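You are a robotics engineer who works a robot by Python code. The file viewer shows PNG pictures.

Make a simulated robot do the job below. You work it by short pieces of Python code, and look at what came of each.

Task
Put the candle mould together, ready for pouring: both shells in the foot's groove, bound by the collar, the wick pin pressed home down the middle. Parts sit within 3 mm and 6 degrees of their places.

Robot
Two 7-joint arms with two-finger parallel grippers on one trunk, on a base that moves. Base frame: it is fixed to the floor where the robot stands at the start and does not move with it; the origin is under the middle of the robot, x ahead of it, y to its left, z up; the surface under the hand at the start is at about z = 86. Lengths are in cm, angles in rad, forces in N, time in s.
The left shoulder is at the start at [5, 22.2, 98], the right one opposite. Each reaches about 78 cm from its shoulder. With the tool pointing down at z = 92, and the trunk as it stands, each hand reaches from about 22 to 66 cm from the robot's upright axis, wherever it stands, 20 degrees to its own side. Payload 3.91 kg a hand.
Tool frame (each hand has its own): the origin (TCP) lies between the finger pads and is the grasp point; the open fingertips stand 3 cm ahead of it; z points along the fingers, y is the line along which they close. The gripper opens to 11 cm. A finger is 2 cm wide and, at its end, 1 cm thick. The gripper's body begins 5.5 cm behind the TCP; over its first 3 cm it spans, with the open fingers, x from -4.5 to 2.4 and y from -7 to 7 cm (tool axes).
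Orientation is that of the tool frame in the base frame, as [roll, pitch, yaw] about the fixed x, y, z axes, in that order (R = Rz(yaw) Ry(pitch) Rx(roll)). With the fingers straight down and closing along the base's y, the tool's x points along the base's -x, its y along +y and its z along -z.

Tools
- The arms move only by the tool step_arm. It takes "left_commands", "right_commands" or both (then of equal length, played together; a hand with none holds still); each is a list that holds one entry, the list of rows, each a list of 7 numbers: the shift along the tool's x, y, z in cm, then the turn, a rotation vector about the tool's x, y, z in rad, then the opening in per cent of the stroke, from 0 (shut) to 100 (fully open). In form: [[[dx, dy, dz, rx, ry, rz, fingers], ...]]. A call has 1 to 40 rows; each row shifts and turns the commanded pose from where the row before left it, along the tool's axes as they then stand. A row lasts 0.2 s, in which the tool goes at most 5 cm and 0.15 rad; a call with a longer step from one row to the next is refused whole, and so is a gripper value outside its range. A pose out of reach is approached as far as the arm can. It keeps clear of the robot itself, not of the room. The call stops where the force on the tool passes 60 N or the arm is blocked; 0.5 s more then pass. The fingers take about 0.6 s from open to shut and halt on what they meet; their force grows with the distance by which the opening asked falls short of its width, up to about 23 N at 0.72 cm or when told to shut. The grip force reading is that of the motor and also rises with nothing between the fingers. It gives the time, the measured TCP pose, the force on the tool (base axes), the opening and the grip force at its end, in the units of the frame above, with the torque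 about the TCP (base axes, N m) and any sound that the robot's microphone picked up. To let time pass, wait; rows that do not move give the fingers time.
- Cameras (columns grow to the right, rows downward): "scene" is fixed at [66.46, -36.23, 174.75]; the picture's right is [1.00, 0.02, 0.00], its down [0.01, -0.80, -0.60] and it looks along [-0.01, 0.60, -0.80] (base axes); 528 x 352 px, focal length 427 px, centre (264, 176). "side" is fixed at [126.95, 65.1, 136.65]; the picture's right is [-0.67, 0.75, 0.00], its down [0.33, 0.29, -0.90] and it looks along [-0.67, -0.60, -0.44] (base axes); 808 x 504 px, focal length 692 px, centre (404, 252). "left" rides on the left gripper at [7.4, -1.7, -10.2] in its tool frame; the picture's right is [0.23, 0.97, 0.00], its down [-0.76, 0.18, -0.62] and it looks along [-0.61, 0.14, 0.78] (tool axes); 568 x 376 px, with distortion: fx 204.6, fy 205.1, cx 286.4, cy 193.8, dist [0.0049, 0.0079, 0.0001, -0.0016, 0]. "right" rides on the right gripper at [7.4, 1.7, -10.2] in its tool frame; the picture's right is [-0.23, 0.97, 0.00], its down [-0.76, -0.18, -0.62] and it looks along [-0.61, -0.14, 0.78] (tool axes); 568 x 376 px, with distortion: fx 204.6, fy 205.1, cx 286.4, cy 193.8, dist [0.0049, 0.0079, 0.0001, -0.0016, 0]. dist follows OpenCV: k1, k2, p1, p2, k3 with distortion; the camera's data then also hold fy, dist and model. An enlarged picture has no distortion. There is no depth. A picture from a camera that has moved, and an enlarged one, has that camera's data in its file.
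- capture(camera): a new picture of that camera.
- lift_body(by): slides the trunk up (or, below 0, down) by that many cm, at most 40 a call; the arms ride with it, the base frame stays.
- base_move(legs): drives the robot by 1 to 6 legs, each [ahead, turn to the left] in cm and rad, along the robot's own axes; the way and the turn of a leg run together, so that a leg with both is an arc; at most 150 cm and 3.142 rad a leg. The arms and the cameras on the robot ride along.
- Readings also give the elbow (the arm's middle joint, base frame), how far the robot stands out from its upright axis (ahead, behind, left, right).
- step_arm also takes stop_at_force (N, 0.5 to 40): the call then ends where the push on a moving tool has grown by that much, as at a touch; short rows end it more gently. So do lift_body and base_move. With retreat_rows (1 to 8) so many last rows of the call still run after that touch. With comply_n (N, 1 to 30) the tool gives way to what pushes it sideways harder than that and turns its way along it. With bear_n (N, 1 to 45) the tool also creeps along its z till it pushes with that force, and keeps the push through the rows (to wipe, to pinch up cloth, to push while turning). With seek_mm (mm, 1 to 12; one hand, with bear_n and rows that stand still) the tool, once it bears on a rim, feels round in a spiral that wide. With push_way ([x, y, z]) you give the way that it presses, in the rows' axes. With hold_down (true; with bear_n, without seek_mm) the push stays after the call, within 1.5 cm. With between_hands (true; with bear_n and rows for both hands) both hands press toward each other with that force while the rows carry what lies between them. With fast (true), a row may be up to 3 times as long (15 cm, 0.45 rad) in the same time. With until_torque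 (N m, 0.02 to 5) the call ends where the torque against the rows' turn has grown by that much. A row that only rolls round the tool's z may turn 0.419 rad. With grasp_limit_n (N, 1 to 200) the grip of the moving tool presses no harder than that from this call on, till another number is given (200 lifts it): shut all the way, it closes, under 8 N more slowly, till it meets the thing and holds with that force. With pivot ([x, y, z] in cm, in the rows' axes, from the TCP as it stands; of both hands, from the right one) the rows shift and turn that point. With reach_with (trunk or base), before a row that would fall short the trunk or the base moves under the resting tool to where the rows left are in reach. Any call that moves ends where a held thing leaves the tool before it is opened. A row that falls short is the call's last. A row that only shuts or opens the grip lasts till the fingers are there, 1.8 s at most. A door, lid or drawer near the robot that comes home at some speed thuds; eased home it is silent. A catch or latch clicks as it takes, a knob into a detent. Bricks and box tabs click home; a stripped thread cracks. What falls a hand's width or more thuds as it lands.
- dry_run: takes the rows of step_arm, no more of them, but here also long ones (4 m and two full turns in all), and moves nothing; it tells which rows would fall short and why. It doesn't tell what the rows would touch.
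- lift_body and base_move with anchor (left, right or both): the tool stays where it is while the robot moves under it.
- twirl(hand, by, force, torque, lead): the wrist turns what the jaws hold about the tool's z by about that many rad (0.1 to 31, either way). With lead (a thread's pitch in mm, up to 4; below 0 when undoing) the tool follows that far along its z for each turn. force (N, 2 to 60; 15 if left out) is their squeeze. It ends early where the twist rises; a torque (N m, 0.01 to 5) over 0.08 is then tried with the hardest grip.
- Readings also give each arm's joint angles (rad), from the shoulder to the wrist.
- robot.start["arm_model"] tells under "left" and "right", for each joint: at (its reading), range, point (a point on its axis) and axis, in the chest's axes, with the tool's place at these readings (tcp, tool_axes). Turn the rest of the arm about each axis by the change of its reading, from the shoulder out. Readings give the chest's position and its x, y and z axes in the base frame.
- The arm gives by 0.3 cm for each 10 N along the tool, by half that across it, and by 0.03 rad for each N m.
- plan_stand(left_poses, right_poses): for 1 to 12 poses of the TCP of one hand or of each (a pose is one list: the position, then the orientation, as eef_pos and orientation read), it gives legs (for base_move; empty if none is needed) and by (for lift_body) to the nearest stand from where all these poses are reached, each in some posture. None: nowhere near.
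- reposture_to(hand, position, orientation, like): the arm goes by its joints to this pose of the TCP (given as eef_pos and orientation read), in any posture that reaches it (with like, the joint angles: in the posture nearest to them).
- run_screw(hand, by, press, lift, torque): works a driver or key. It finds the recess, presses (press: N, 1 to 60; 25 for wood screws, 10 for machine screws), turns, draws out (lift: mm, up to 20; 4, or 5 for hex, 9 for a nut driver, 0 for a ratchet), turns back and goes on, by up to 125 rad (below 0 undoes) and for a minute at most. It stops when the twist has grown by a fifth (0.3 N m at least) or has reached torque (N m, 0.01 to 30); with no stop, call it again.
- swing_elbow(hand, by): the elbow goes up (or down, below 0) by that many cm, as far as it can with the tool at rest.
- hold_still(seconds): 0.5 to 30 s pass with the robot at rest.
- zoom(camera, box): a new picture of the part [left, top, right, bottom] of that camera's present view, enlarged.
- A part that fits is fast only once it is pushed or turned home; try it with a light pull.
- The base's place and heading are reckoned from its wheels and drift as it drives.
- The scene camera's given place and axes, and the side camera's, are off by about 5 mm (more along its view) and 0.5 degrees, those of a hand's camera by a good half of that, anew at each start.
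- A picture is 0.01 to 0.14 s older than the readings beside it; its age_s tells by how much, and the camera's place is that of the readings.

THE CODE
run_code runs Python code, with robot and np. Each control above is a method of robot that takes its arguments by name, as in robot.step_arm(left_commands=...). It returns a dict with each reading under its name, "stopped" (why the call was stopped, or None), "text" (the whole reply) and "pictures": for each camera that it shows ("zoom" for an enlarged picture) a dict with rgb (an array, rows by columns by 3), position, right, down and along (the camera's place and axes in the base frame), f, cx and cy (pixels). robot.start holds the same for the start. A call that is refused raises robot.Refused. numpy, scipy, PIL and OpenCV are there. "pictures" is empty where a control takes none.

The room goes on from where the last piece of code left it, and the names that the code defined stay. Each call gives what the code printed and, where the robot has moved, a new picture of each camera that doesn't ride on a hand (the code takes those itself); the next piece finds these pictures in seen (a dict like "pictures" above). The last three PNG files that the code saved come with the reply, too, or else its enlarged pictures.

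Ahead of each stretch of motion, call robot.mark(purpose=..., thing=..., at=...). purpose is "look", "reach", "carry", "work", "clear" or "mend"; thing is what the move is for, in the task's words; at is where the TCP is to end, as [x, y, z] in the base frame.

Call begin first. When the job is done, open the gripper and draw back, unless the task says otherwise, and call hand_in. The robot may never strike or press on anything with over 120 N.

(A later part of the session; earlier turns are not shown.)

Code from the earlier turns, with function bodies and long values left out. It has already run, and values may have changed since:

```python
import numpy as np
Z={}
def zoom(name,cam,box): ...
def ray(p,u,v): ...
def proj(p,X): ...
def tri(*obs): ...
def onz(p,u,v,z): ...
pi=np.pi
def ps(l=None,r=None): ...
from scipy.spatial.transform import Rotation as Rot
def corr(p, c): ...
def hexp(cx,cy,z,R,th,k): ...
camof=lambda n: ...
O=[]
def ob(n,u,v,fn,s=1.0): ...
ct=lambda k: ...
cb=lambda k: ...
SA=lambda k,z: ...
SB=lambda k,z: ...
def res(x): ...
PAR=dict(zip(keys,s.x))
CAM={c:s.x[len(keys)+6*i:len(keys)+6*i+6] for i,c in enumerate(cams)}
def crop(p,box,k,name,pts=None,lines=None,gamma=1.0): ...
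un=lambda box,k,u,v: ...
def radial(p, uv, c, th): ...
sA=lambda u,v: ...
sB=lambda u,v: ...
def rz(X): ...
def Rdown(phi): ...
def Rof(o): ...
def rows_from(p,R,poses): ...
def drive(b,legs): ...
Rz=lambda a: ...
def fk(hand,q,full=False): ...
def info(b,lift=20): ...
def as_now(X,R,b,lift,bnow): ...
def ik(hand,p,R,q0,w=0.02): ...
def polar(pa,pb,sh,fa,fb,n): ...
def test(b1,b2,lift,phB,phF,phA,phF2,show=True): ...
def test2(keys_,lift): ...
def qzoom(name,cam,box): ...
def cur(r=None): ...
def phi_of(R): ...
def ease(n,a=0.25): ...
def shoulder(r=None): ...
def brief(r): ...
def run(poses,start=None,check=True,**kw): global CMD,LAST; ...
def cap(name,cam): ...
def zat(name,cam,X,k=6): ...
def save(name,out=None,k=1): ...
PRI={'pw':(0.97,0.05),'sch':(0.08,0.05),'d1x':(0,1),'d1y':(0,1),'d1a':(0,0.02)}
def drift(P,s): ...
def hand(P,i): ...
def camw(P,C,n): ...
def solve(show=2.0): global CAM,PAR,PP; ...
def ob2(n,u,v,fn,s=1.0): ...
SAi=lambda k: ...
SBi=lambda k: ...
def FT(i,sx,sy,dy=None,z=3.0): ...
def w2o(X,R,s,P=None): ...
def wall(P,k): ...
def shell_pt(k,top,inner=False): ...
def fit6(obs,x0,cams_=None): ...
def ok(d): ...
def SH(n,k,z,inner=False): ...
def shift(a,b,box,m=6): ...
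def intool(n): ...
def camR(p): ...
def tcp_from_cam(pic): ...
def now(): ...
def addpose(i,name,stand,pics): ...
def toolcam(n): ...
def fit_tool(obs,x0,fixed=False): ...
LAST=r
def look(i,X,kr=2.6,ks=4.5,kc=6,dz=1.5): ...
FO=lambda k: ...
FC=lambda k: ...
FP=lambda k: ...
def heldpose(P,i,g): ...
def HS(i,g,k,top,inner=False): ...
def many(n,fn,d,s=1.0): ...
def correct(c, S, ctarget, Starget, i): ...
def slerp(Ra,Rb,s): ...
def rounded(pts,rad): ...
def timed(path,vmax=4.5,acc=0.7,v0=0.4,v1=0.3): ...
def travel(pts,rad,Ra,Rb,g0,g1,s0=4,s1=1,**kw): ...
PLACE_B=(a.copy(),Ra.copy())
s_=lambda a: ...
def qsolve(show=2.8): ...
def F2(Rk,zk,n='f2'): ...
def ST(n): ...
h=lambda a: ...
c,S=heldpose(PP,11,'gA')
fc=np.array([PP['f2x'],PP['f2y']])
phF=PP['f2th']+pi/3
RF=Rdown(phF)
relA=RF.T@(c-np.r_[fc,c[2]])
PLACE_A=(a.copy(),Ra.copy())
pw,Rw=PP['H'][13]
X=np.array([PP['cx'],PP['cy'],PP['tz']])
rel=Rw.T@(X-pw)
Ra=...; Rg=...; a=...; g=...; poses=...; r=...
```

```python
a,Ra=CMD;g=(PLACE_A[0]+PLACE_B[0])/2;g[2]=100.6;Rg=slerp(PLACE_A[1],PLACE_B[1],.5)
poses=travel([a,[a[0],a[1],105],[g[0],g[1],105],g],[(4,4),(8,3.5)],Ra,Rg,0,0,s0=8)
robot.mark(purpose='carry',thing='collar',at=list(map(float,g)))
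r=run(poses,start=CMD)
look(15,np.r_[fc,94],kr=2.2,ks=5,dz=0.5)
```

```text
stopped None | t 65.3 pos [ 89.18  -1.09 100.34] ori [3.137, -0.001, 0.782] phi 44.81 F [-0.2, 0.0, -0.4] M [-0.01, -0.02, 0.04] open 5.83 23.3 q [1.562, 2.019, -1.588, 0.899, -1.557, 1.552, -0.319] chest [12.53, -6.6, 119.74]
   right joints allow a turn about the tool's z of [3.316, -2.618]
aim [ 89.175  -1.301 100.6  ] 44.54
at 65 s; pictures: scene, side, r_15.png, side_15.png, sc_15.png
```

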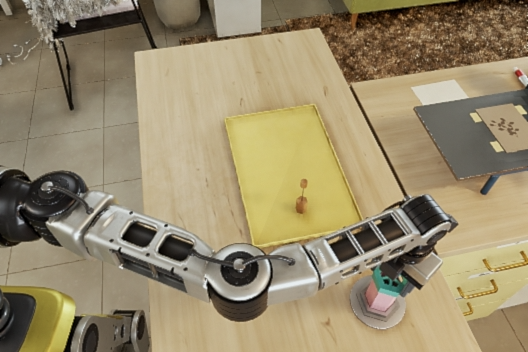

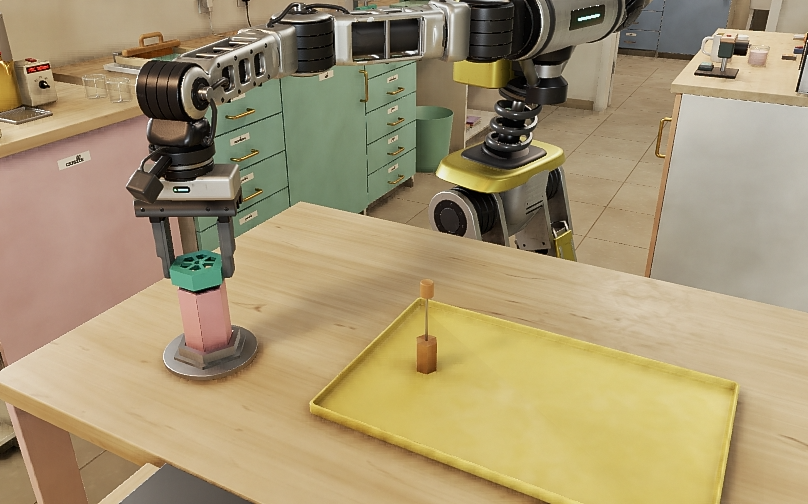

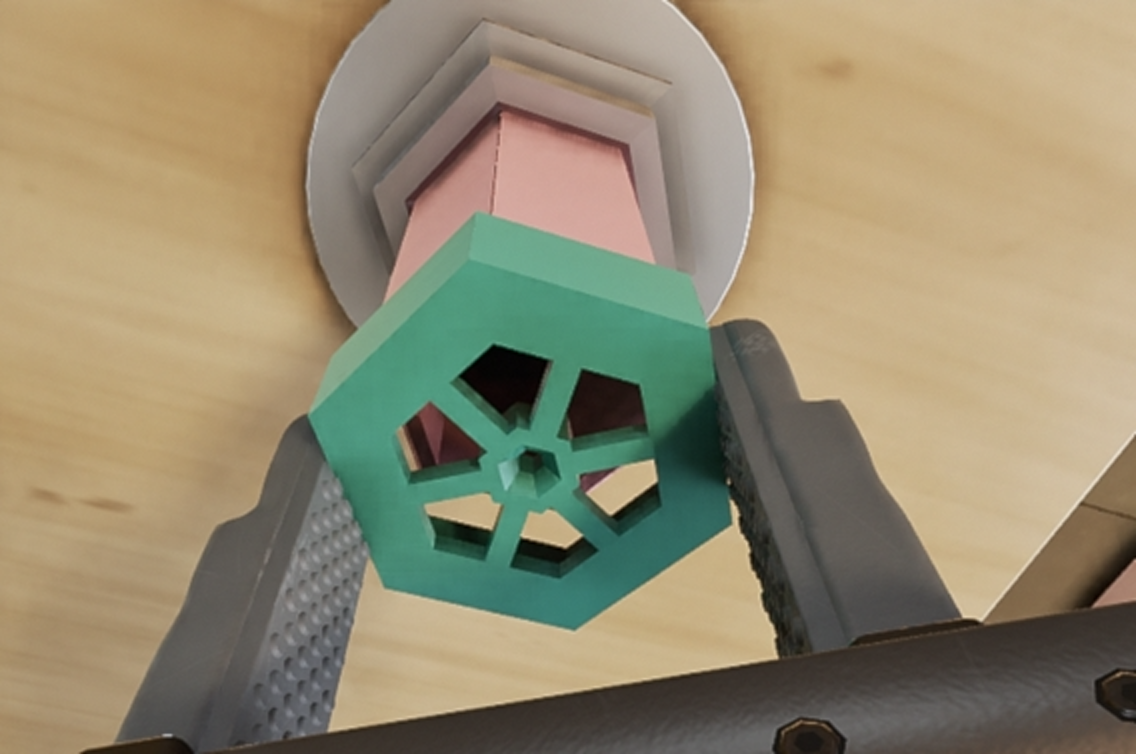

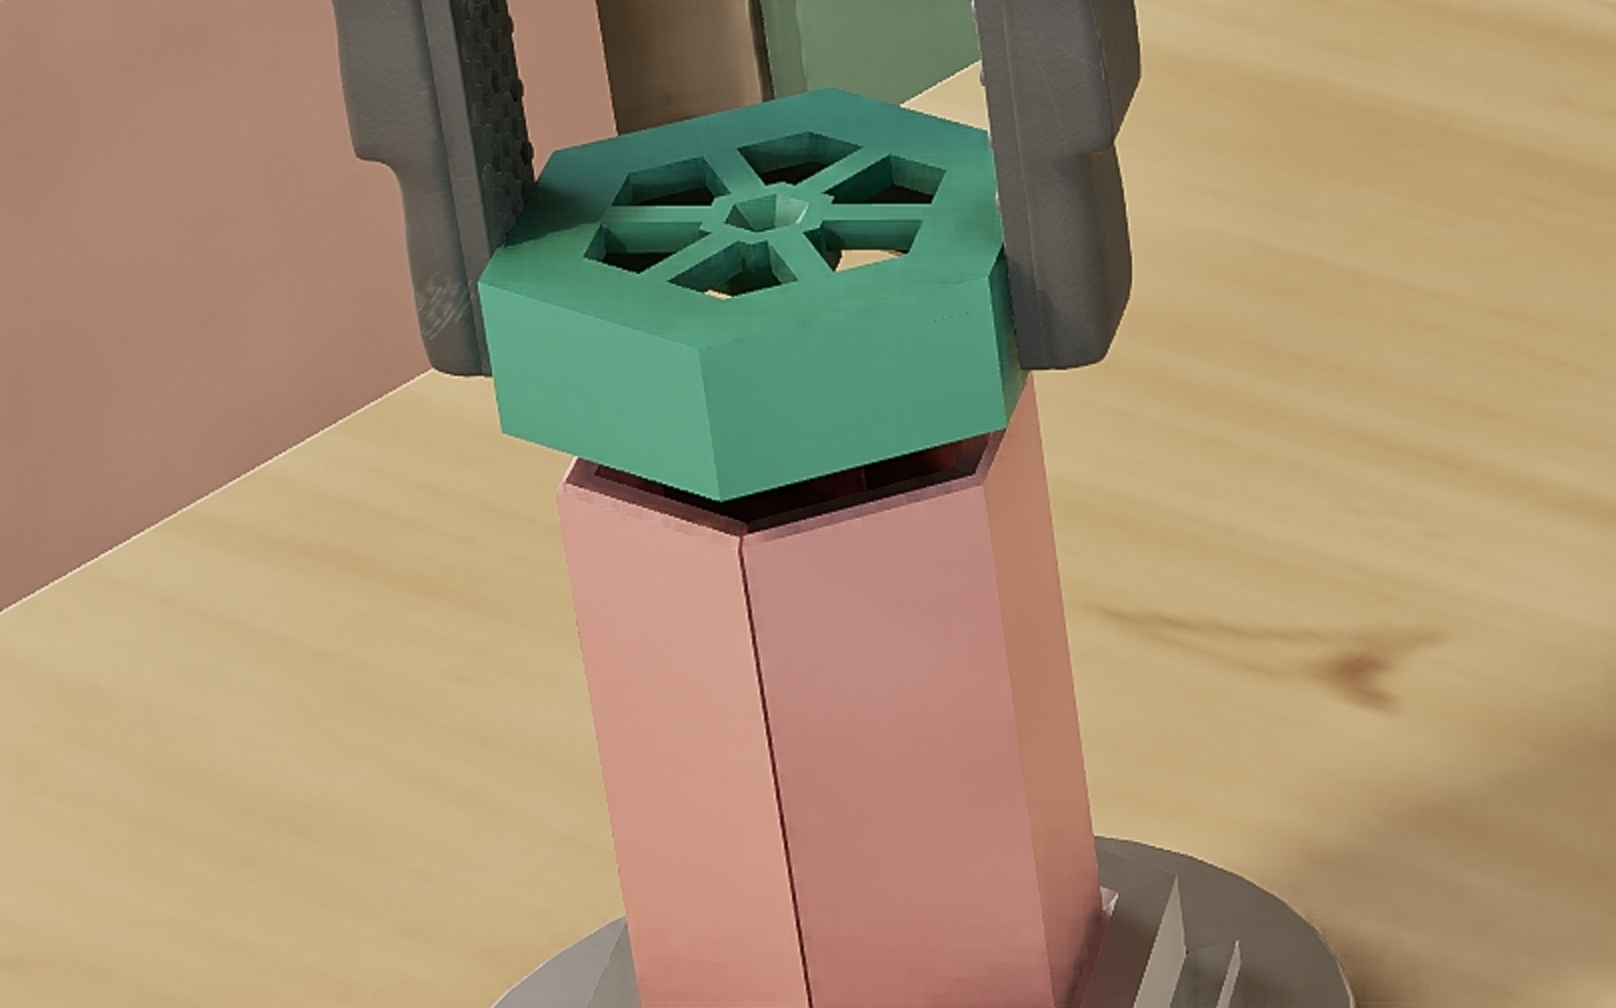

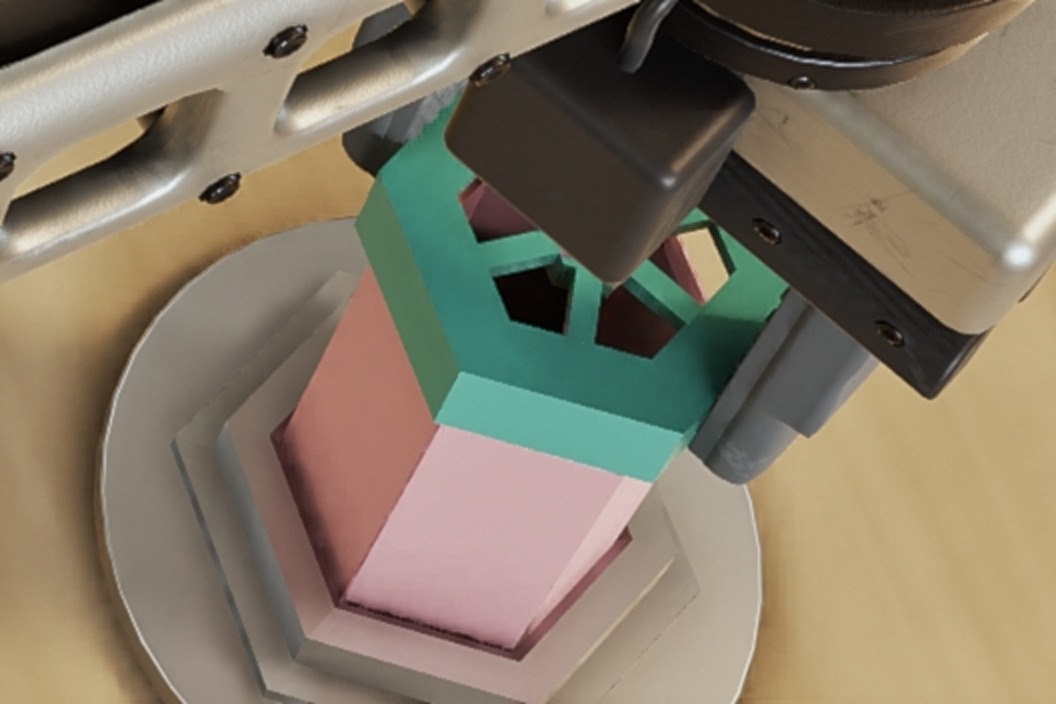

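```python
for j,(v,s) in enumerate(zip([0,0,3.25,0,0,0],[.3,.1,.3,.01,.01,.03])): PAR[f'gC{j}']=v;PRI[f'gC{j}']=(v,s)
def HC(i,k,top):
    def f(P):
        c,S=heldpose(P,i,'gC');return c+S@[P['cR']*np.cos((k-1)*pi/3),P['cR']*np.sin((k-1)*pi/3),(P['cz']-P['tz']) if top else 0]
    return f
addpose(15,'r_15',2,['r_15']);h=lambda a:HC(15,*a)
PAR.update(mx=fc[0],my=fc[1],mth=PP['f2th'])
MT=lambda a:(lambda P:hexp(P['mx'],P['my'],P['s3z']+(P['sch'] if a[1] else 0),P['sRi'] if a[1] else P['sR'],P['mth'],a[0]))
many('sc_13F',MT,{(0,1):(743,282),(1,1):(683,146),(2,1):(530,104),(3,1):(440,199),(4,1):(495,335),(5,1):(650,380),(0,0):(772,294),(5,0):(659,411),(4,0):(476,358),(3,0):(408,192)})
many('side_15',MT,{(0,0):(556,493),(1,0):(740,552),(2,0):(985,484)})
many('r_15',h,{(1,1):(470,260),(0,1):(708,328),(5,1):(732,524),(4,1):(574,631),(3,1):(384,587),(2,1):(307,412),(1,0):(476,212),(0,0):(693,275),(2,0):(331,357)},.7)
many('r_15',F2('fRo','fz'),{(1):(489,64),0:(655,117),2:(373,191)});many('r_15',F2('fRc','fz'),{1:(499,102),0:(629,146),2:(405,202)})
many('side_15',h,{(0,1):(478,281),(1,1):(698,349),(2,1):(990,278),(4,1):(831,87),(5,1):(553,151),(0,0):(502,432),(1,0):(720,502),(2,0):(1006,428)})
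many('sc_15',h,{(4,1):(460,371),(5,1):(684,434),(3,1):(377,175),(4,0):(434,421),(5,0):(654,483),(3,0):(355,225)})
qsolve()
c,S=heldpose(PP,15,'gC');mc=np.array([PP['mx'],PP['my']]);fc=np.array([PP['f2x'],PP['f2y']]);top=PP['s3z']+PP['sch']
print('collar base',c,Rot.from_matrix(S).as_euler('zxy'),'mould',mc,top,PP['mth']+pi/3,'foot',fc,PP['f2th']+pi/3)
if np.abs(c[:2]-mc).max()<0.5:
    g,Rg=correct(c,S,np.r_[mc,c[2]],Rz(PP['mth']+pi/3),15);a,Ra=CMD;print(g-a)
    D=c[2]-top;poses=[]
    for dz in np.arange(0.17,D+2.3,0.17):
        l=min(1,dz/0.5);poses.append((a+(g-a)*l-[0,0,dz],slerp(Ra,Rg,l),0))
    robot.mark(purpose='work',thing='collar',at=list(map(float,g-[0,0,D+1.5])))
    z15=LAST['right_eef_pos'][2]
    r=run(poses,start=CMD,stop_at_force=12);print('gap was',D,'went down',z15-r['right_eef_pos'][2])
    look(16,np.r_[fc,94],kr=2.2,ks=5,dz=0.5)
```

```text
rms 0.746974761275138
('r_parts', 68, 141) [ 2.924 -0.027]

collar base [89.082 -2.06  97.067] [ 0.772 -0.009 -0.008] mould [89.078 -2.072] 96.17588076417438 0.7687668930916409 foot [89.057 -2.096] 0.7704376428735353
[ 0.02  -0.042 -0.   ]
stopped stopped in row 18 (right hand): the force on the tool changed by as much as was asked; the commanded pose now lies on the row's line, as far along as the tool got | t 69.8 pos [89.19 -1.19 98.  ] ori [-3.138, -0.003, 0.773] phi 44.29 F [-0.8, -0.2, 3.9] M [-0.06, 0.04, 0.02] open 5.83 23.6 q [1.604, 2.011, -1.696, 0.876, -1.515, 1.485, -0.328] chest [12.49, -6.6, 119.74]
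   right joints allow a turn about the tool's z of [3.316, -2.618]
   stopped in row 18 (right hand) the force on the tool changed by as much as was asked; the commanded pose now lies on the row's line, as far along as the tool got
aim [89.196 -1.343 97.54 ] 44.35
gap was 0.8912150703936561 went down 2.3400000000000034
at 70 s; pictures: scene, side, r_16.png, side_16.png, sc_16.png
```

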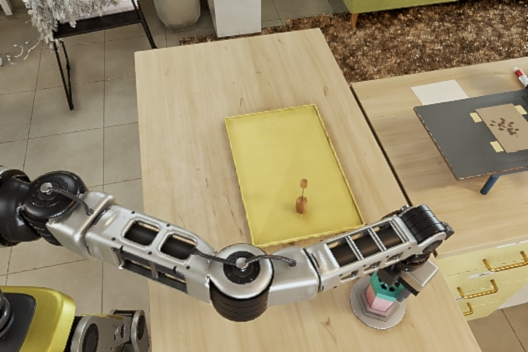

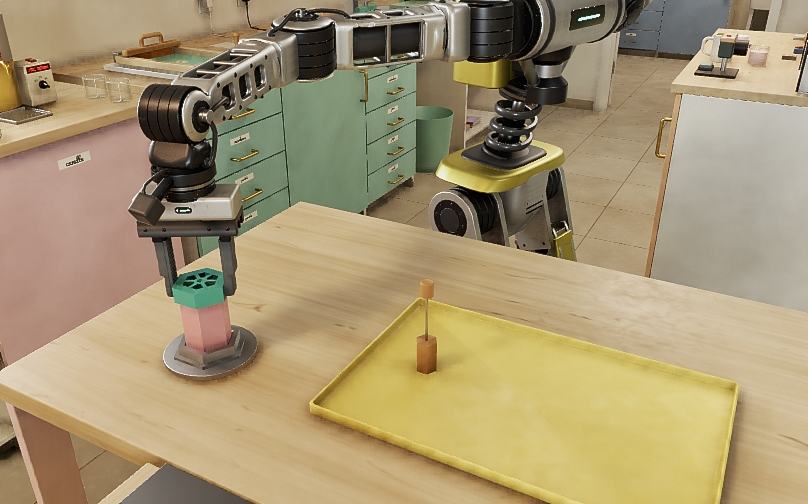

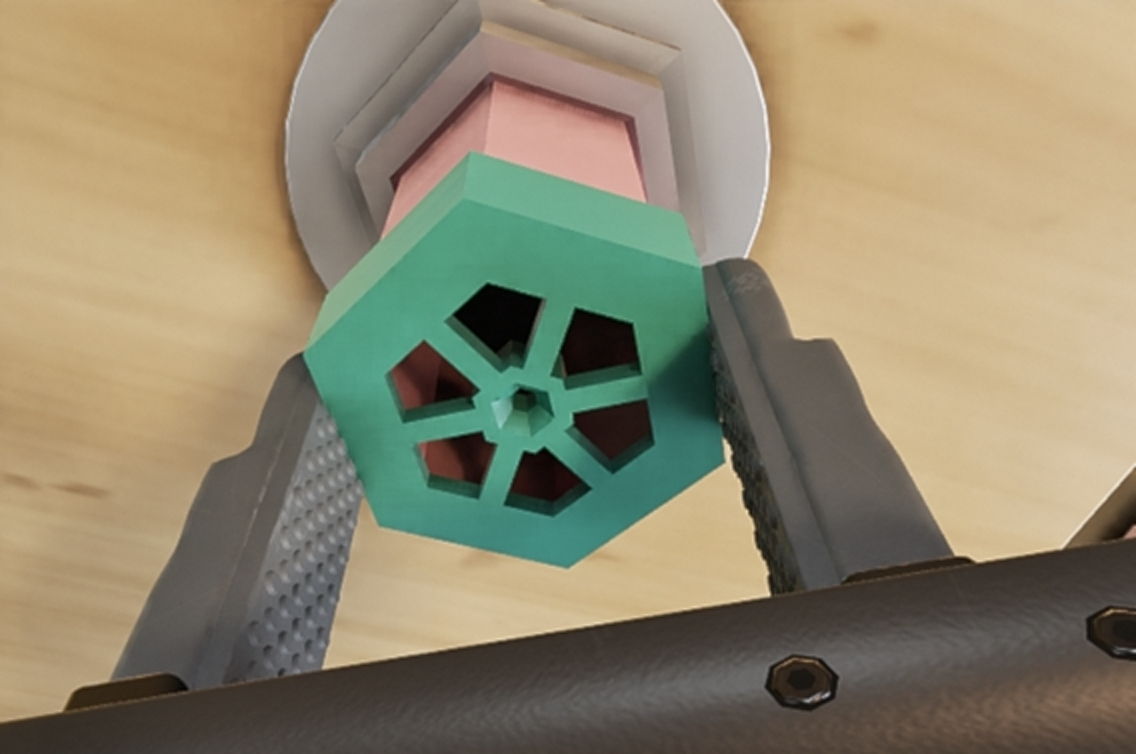

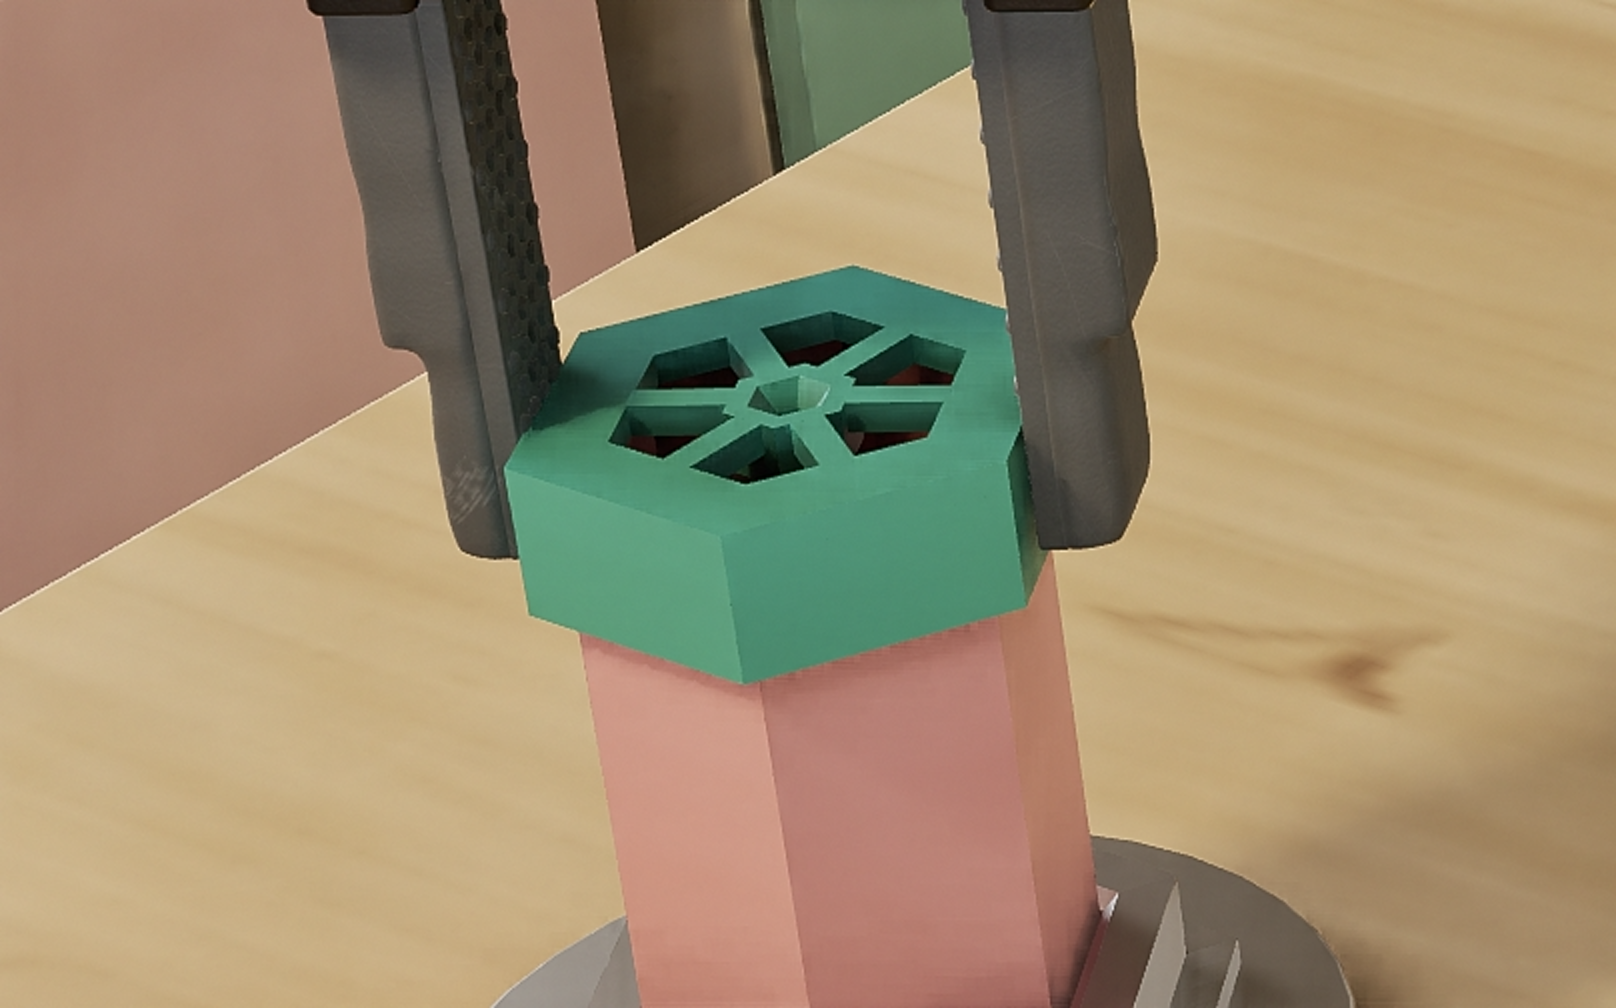

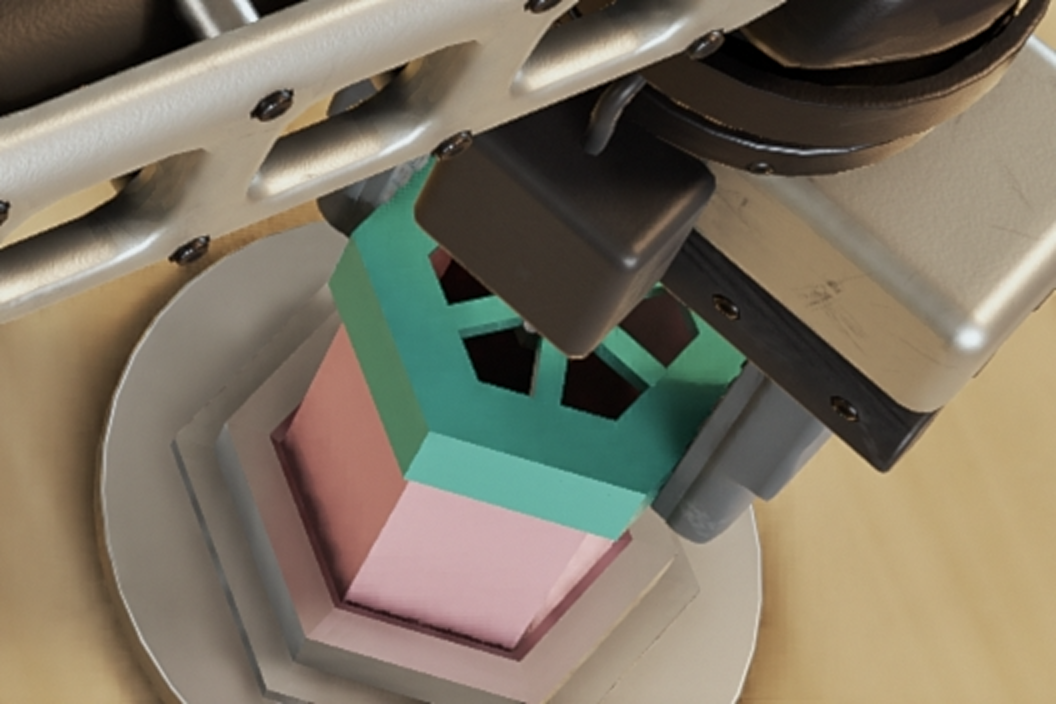

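```python
print(LAST['text'][-400:])
def col_pt(k,top): return np.array([PP['cR']*np.cos((k-1)*pi/3),PP['cR']*np.sin((k-1)*pi/3),0 if top else -(PP['cz']-PP['tz'])])
obs=[('side_16',u/2,v/2,col_pt(*a)) for a,(u,v) in {(0,1):(504,464),(1,1):(721,535),(2,1):(1009,458),(4,1):(852,265),(5,1):(580,332),(0,0):(529,613),(1,0):(744,685),(2,0):(1026,607)}.items()]
obs+=[('sc_16',u/2,v/2,col_pt(*a)) for a,(u,v) in {(4,1):(429,431),(5,1):(646,493),(3,1):(349,239),(4,0):(404,479),(5,0):(617,540),(3,0):(328,287)}.items()]
c,S=fit6(obs,[89,-2,96.6,0.77,0,0]);print('collar top',c,'shell top',top)
q=camw(PP,CAM,'side_16')
for t_uv,b_uv in [((727,337),(731,367)),((830,311),(833,340)),((911,333),(915,363))]:
    X=onz(q,t_uv[0]/2,t_uv[1]/2,c[2]);v0=proj(q,X)[0,1];v1=proj(q,X-[0,0,1])[0,1];print('plate',(b_uv[1]/2-v0)/(v1-v0))
crop(Z['side_16'],[290,140,500,255],6,'a',gamma=0.55)
```

```text
el left (down, up): [-44.0, 4.3]
robot x, y, heading: [12.38, -6.92, 1.582]
stands out: [44.7, 29.3, 46.9, 85.9]
chest position: [12.49, -6.6, 119.74]
chest axes: [[-0.0103, 0.9999, 0.0], [-0.9999, -0.0103, -0.0004], [-0.0004, 0.0, 1.0]]
stopped in row 18 (right hand): the force on the tool changed by as much as was asked; the commanded pose now lies on the row's line, as far along as the tool got
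fit [89.113 -2.048 96.587  0.769 -0.004 -0.009] rms 0.7972680864932403
collar top [89.113 -2.048 96.587] shell top 96.17588076417438
plate 0.41855889360628734
plate 0.40671567438714196
plate 0.4188795966320742
at 70 s; pictures: a.png
```

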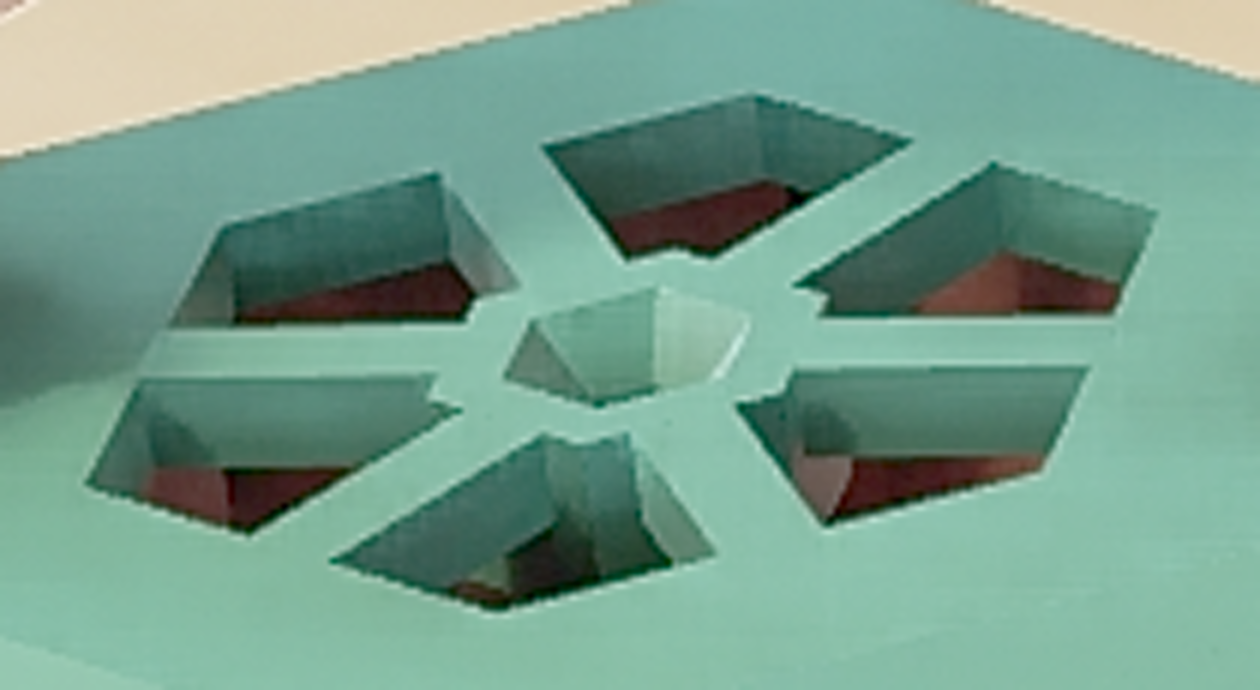

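```python
COLTOP=c.copy()
a=np.array([CMD[0][0],CMD[0][1],98.1]);Ra=CMD[1];PLACE_C=(a.copy(),Ra.copy())
robot.mark(purpose='clear',thing='collar',at=list(map(float,a)))
r=run([(a,Ra,68)],start=(a,Ra),check=False)
X=np.array([PP['px'],PP['py'],PP['pz']])
g,_=w2o(X+[0,0,4.3],Ra,2);Rg=Rdown(phi_of(Ra))
poses=travel([a,[a[0],a[1],104.5],[g[0],g[1],104.5],g],[(3.5,6),(6,1.8)],Ra,Rg,68,30,s0=7,s1=6)
robot.mark(purpose='reach',thing='wick pin',at=list(map(float,g)))
if r['right_opening']>7: r=run(poses,start=CMD)
zat('r_17','right',X+[0,0,-1],2.6);zat('side_17','side',X+[0,0,-2],4);zat('sc_17','scene',X+[0,0,-1],6);zat('side_17F','side',np.r_[fc,92],4.5);zat('sc_17F','scene',np.r_[fc,92],6)
save('r_17',k=2);save('side_17',k=2);save('sc_17F',k=2)
```

```text
stopped None | t 70.3 pos [89.21 -1.18 97.82] ori [-3.138, -0.003, 0.773] phi 44.29 F [-0.6, 0.5, 0.3] M [0.03, 0.01, -0.03] open 7.53 0.2 q [1.606, 2.011, -1.7, 0.878, -1.515, 1.484, -0.326] chest [12.51, -6.6, 119.74]
   left_mean force [-0.22, 0.08, 0.09]
   right_mean force [0.71, 0.38, 0.77]
   right joints allow a turn about the tool's z of [3.316, -2.618]
aim [89.196 -1.343 98.1  ] 44.35
stopped None | t 73.2 pos [ 73.25  21.12 102.31] ori [-3.141, -0.006, 0.771] phi 44.18 F [-0.9, 0.6, 1.1] M [0.01, 0.0, 0.0] open 3.42 0.1 q [1.452, 1.82, -1.44, 1.553, -1.545, 1.581, 0.545] chest [12.46, -6.5, 119.82]
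   right joints allow a turn about the tool's z of [2.443, -3.491]
aim [ 73.418  21.093 102.584] 44.35
at 73 s; pictures: scene, side, r_17.png, side_17.png, sc_17F.png
```

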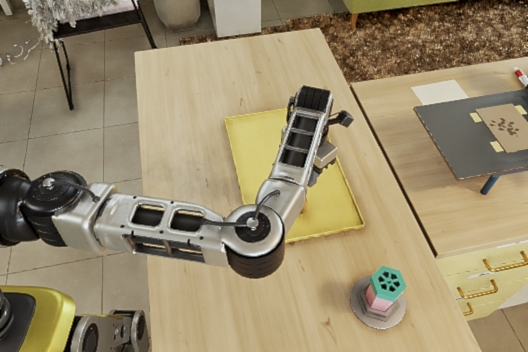

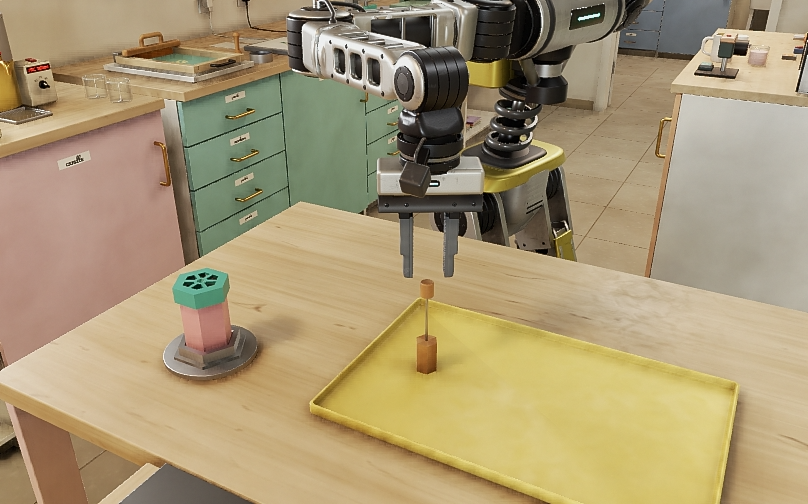

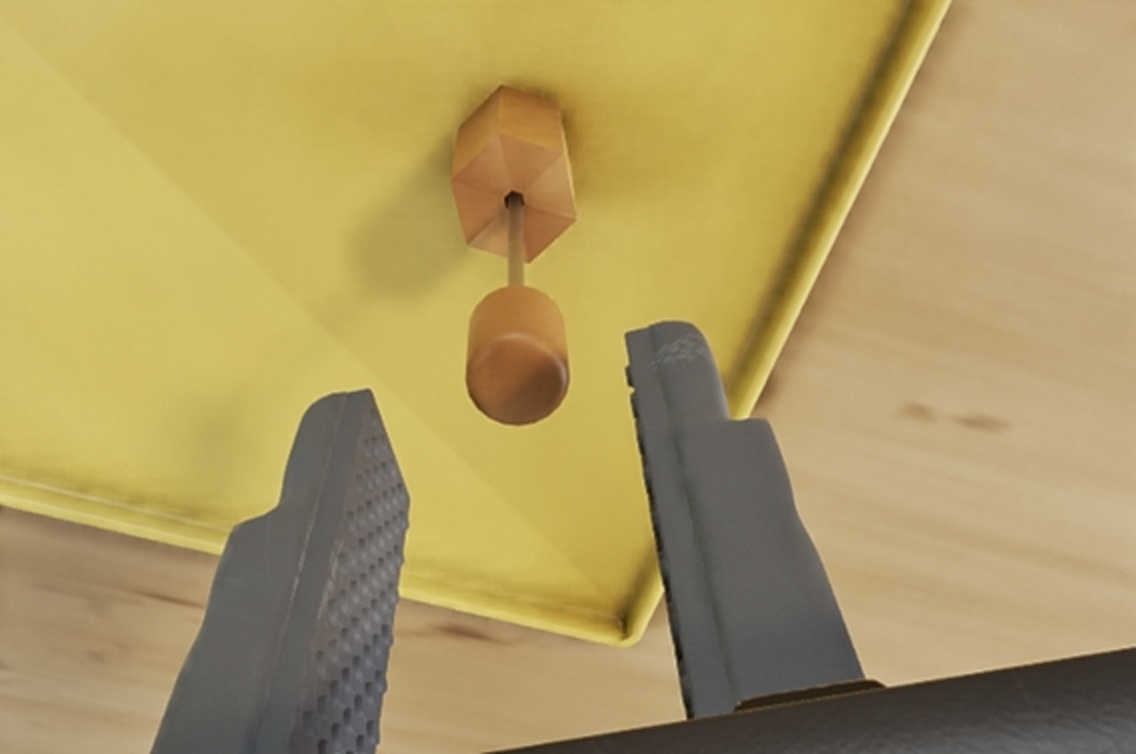

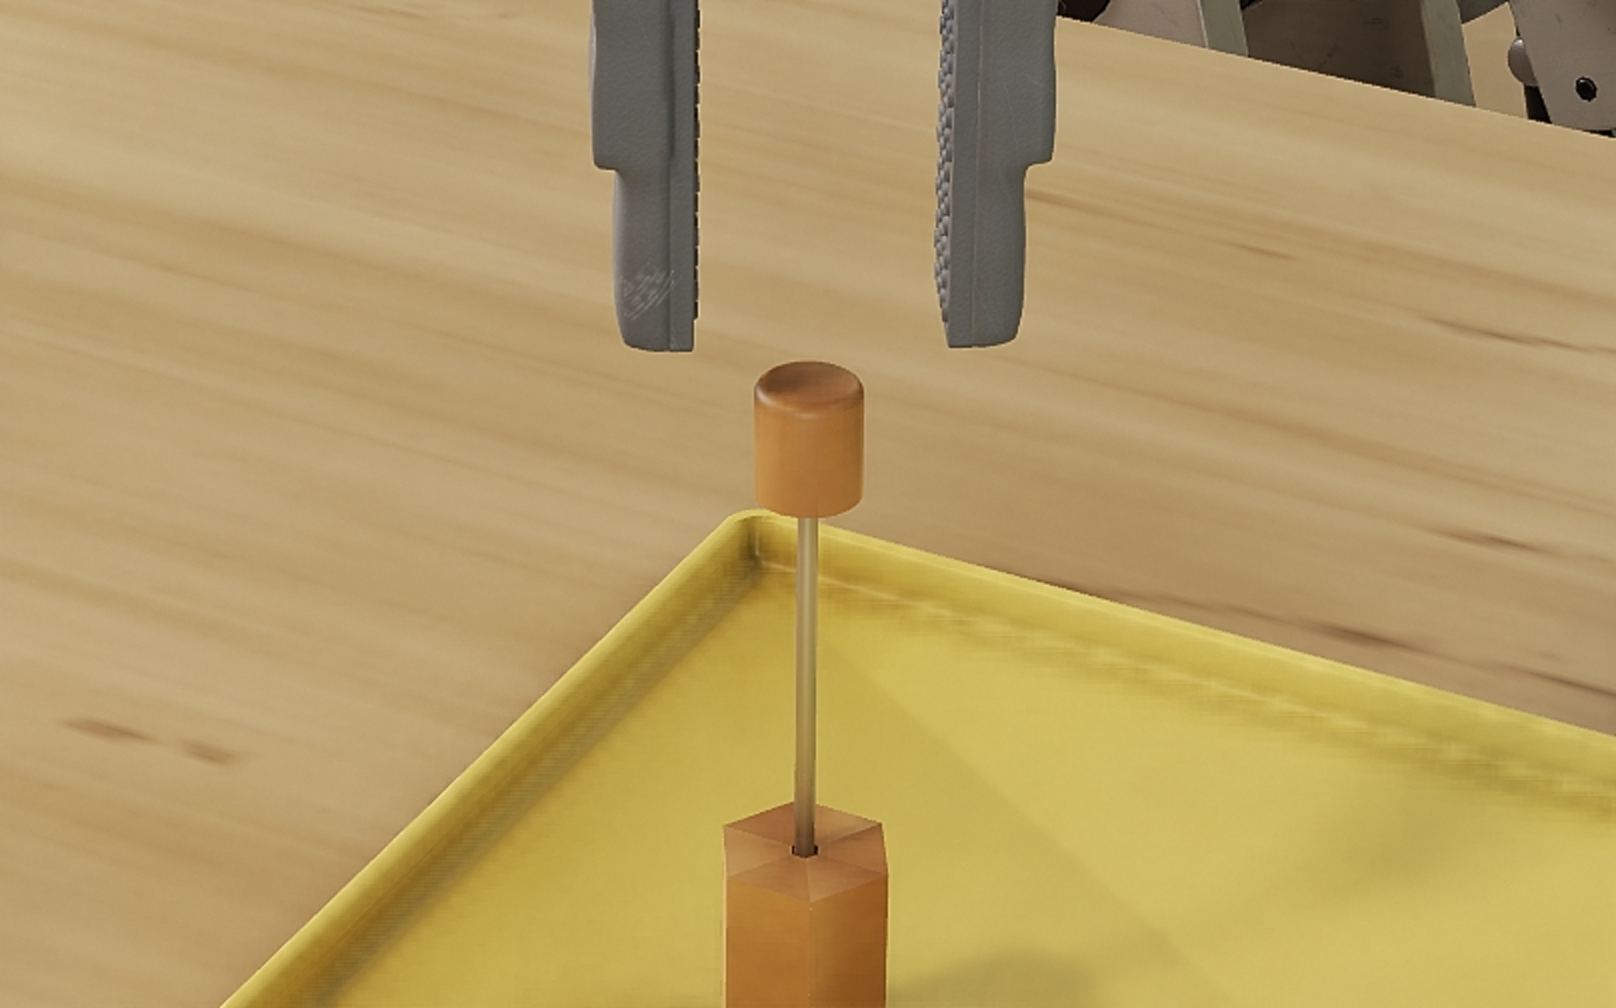

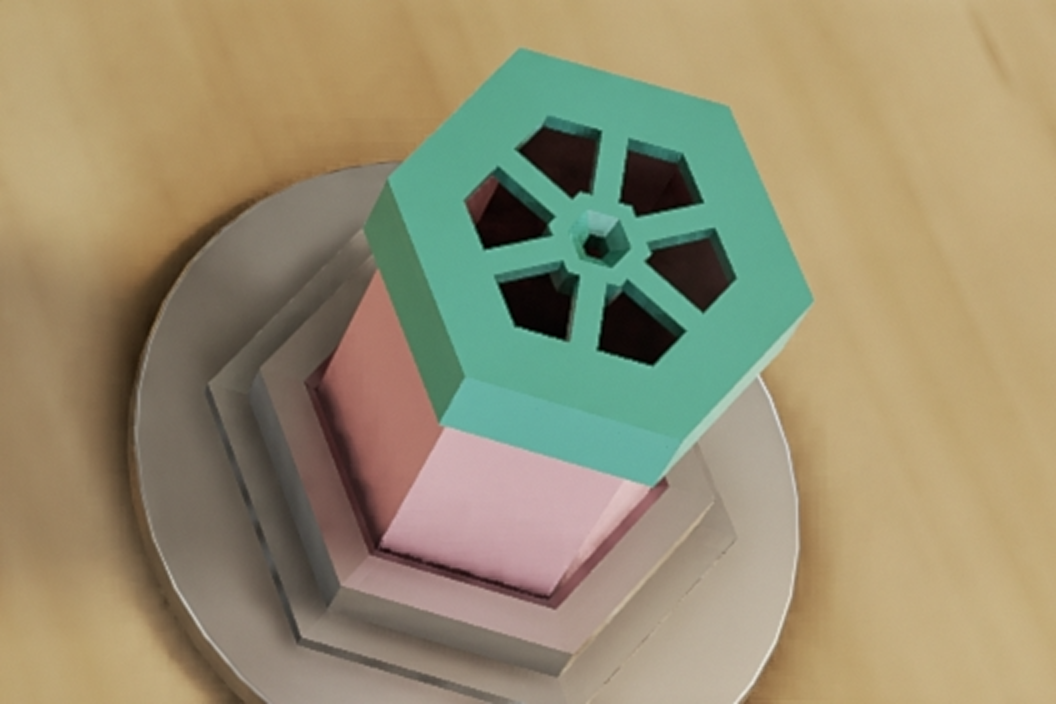

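```python
addpose(17,'r_17',2,['r_17'])
PAR.update(pbx=PAR['px'],pby=PAR['py'])
PH=lambda P:np.array([P['px'],P['py'],P['pz']]);PB=lambda P:np.array([P['pbx'],P['pby'],P['pbz']])
O[:]=[(o[0],o[1],o[2],PB,o[4]) if (o[0],o[1],o[2]) in [('sc_collar',347,243),('side_collar',197,272)] else o for o in O]
ob2('r_17',518,379,PH,1.5);ob2('r_17',515,204,PB,1.5);ob2('side_17',809,386,PH,1.5);ob2('side_17',805,851,PB,1.5)
many('side_17',lambda a:FT(17,*a),{(1,1):(693,351),(1,-1):(950,348)},1.5)
many('r_17',lambda a:FT(17,*a),{(1,-1):(370,388),(-1,-1):(410,499),(1,1):(625,334)},2)
qsolve(3)
pw,Rw=PP['H'][17];print(PH(PP),PB(PP),Rw.T@(PH(PP)-pw),Rot.from_matrix(Rw).as_euler('xyz'))
q=camw(PP,CAM,'side_17');v=q['position'][:2]-PH(PP)[:2];v/=np.linalg.norm(v)
zs=np.linspace(95,98,301);vs=proj(q,np.array([np.r_[PH(PP)[:2]+0.74*v,z] for z in zs]))[:,1];hb=zs[np.argmin(np.abs(vs-517/2))];print('head bottom',hb)
a,Ra=CMD;g,Rg=correct(pw,Rw,np.r_[PH(PP)[:2],hb+0.3+3],Rdown(phi_of(Rw)),17);print(g-a)
if np.abs((g-a)[:2]).max()<0.6:
    poses=[]
    for s in np.linspace(0,1,7)[1:]:
        l=min(1,s/0.4);poses.append((a+(g-a)*[l,l,s],slerp(Ra,Rg,l),30))
    robot.mark(purpose='reach',thing='wick pin',at=list(map(float,g)))
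    r=run(poses,start=CMD,stop_at_force=4)
    zat('side_18','side',PH(PP)+[0,0,-2],4)
    d=np.array([Z['side_18']['cx']-Z['side_17']['cx'],Z['side_18']['cy']-Z['side_17']['cy']])
    sh_,sc_=shift(Z['side_17']['rgb'],Z['side_18']['rgb'],(355,230,455,480),12);print(sh_-d,sc_)
    if r['stopped'] is None and sc_>0.85 and np.abs(sh_-d).max()<3:
        r=run([(g,Rg,0)],start=CMD,check=False)
    zat('side_18','side',PH(PP)+[0,0,-2],4);zat('r_18','right',PH(PP)+[0,0,-2],2.6);save('r_18',k=2);save('side_18',k=2)
```

```text
rms 0.7396960107999323

[73.484 20.322 98.224] [73.516 20.417 90.346] [0.061 0.112 4.066] [-3.141 -0.007  0.763]
head bottom 96.48
[ 0.14  -0.018 -2.51 ]
stopped None | t 74.8 pos [73.64 21.32 99.81] ori [-3.139, 0.006, 0.771] phi 44.18 F [-0.1, 0.6, -0.7] M [0.01, 0.01, -0.01] open 3.42 0.1 q [1.417, 1.805, -1.496, 1.524, -1.527, 1.501, 0.529] chest [12.46, -6.5, 119.82]
   right joints allow a turn about the tool's z of [2.443, -3.491]
aim [ 73.558  21.076 100.074] 44.35
[0. 0.] 0.959
stopped None | t 75.4 pos [73.65 21.32 99.8 ] ori [-3.139, 0.006, 0.771] phi 44.18 F [0.5, -0.9, -0.4] M [0.0, 0.01, -0.01] open 1.45 23.4 q [1.417, 1.805, -1.496, 1.524, -1.529, 1.501, 0.529] chest [12.46, -6.5, 119.82]
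   left_mean force [-0.24, 0.19, -0.02]
   right_mean force [0.05, 0.15, -0.19]
   right joints allow a turn about the tool's z of [2.443, -3.491]
aim [ 73.558  21.076 100.074] 44.35
at 75 s; pictures: scene, side, r_18.png, side_18.png
```

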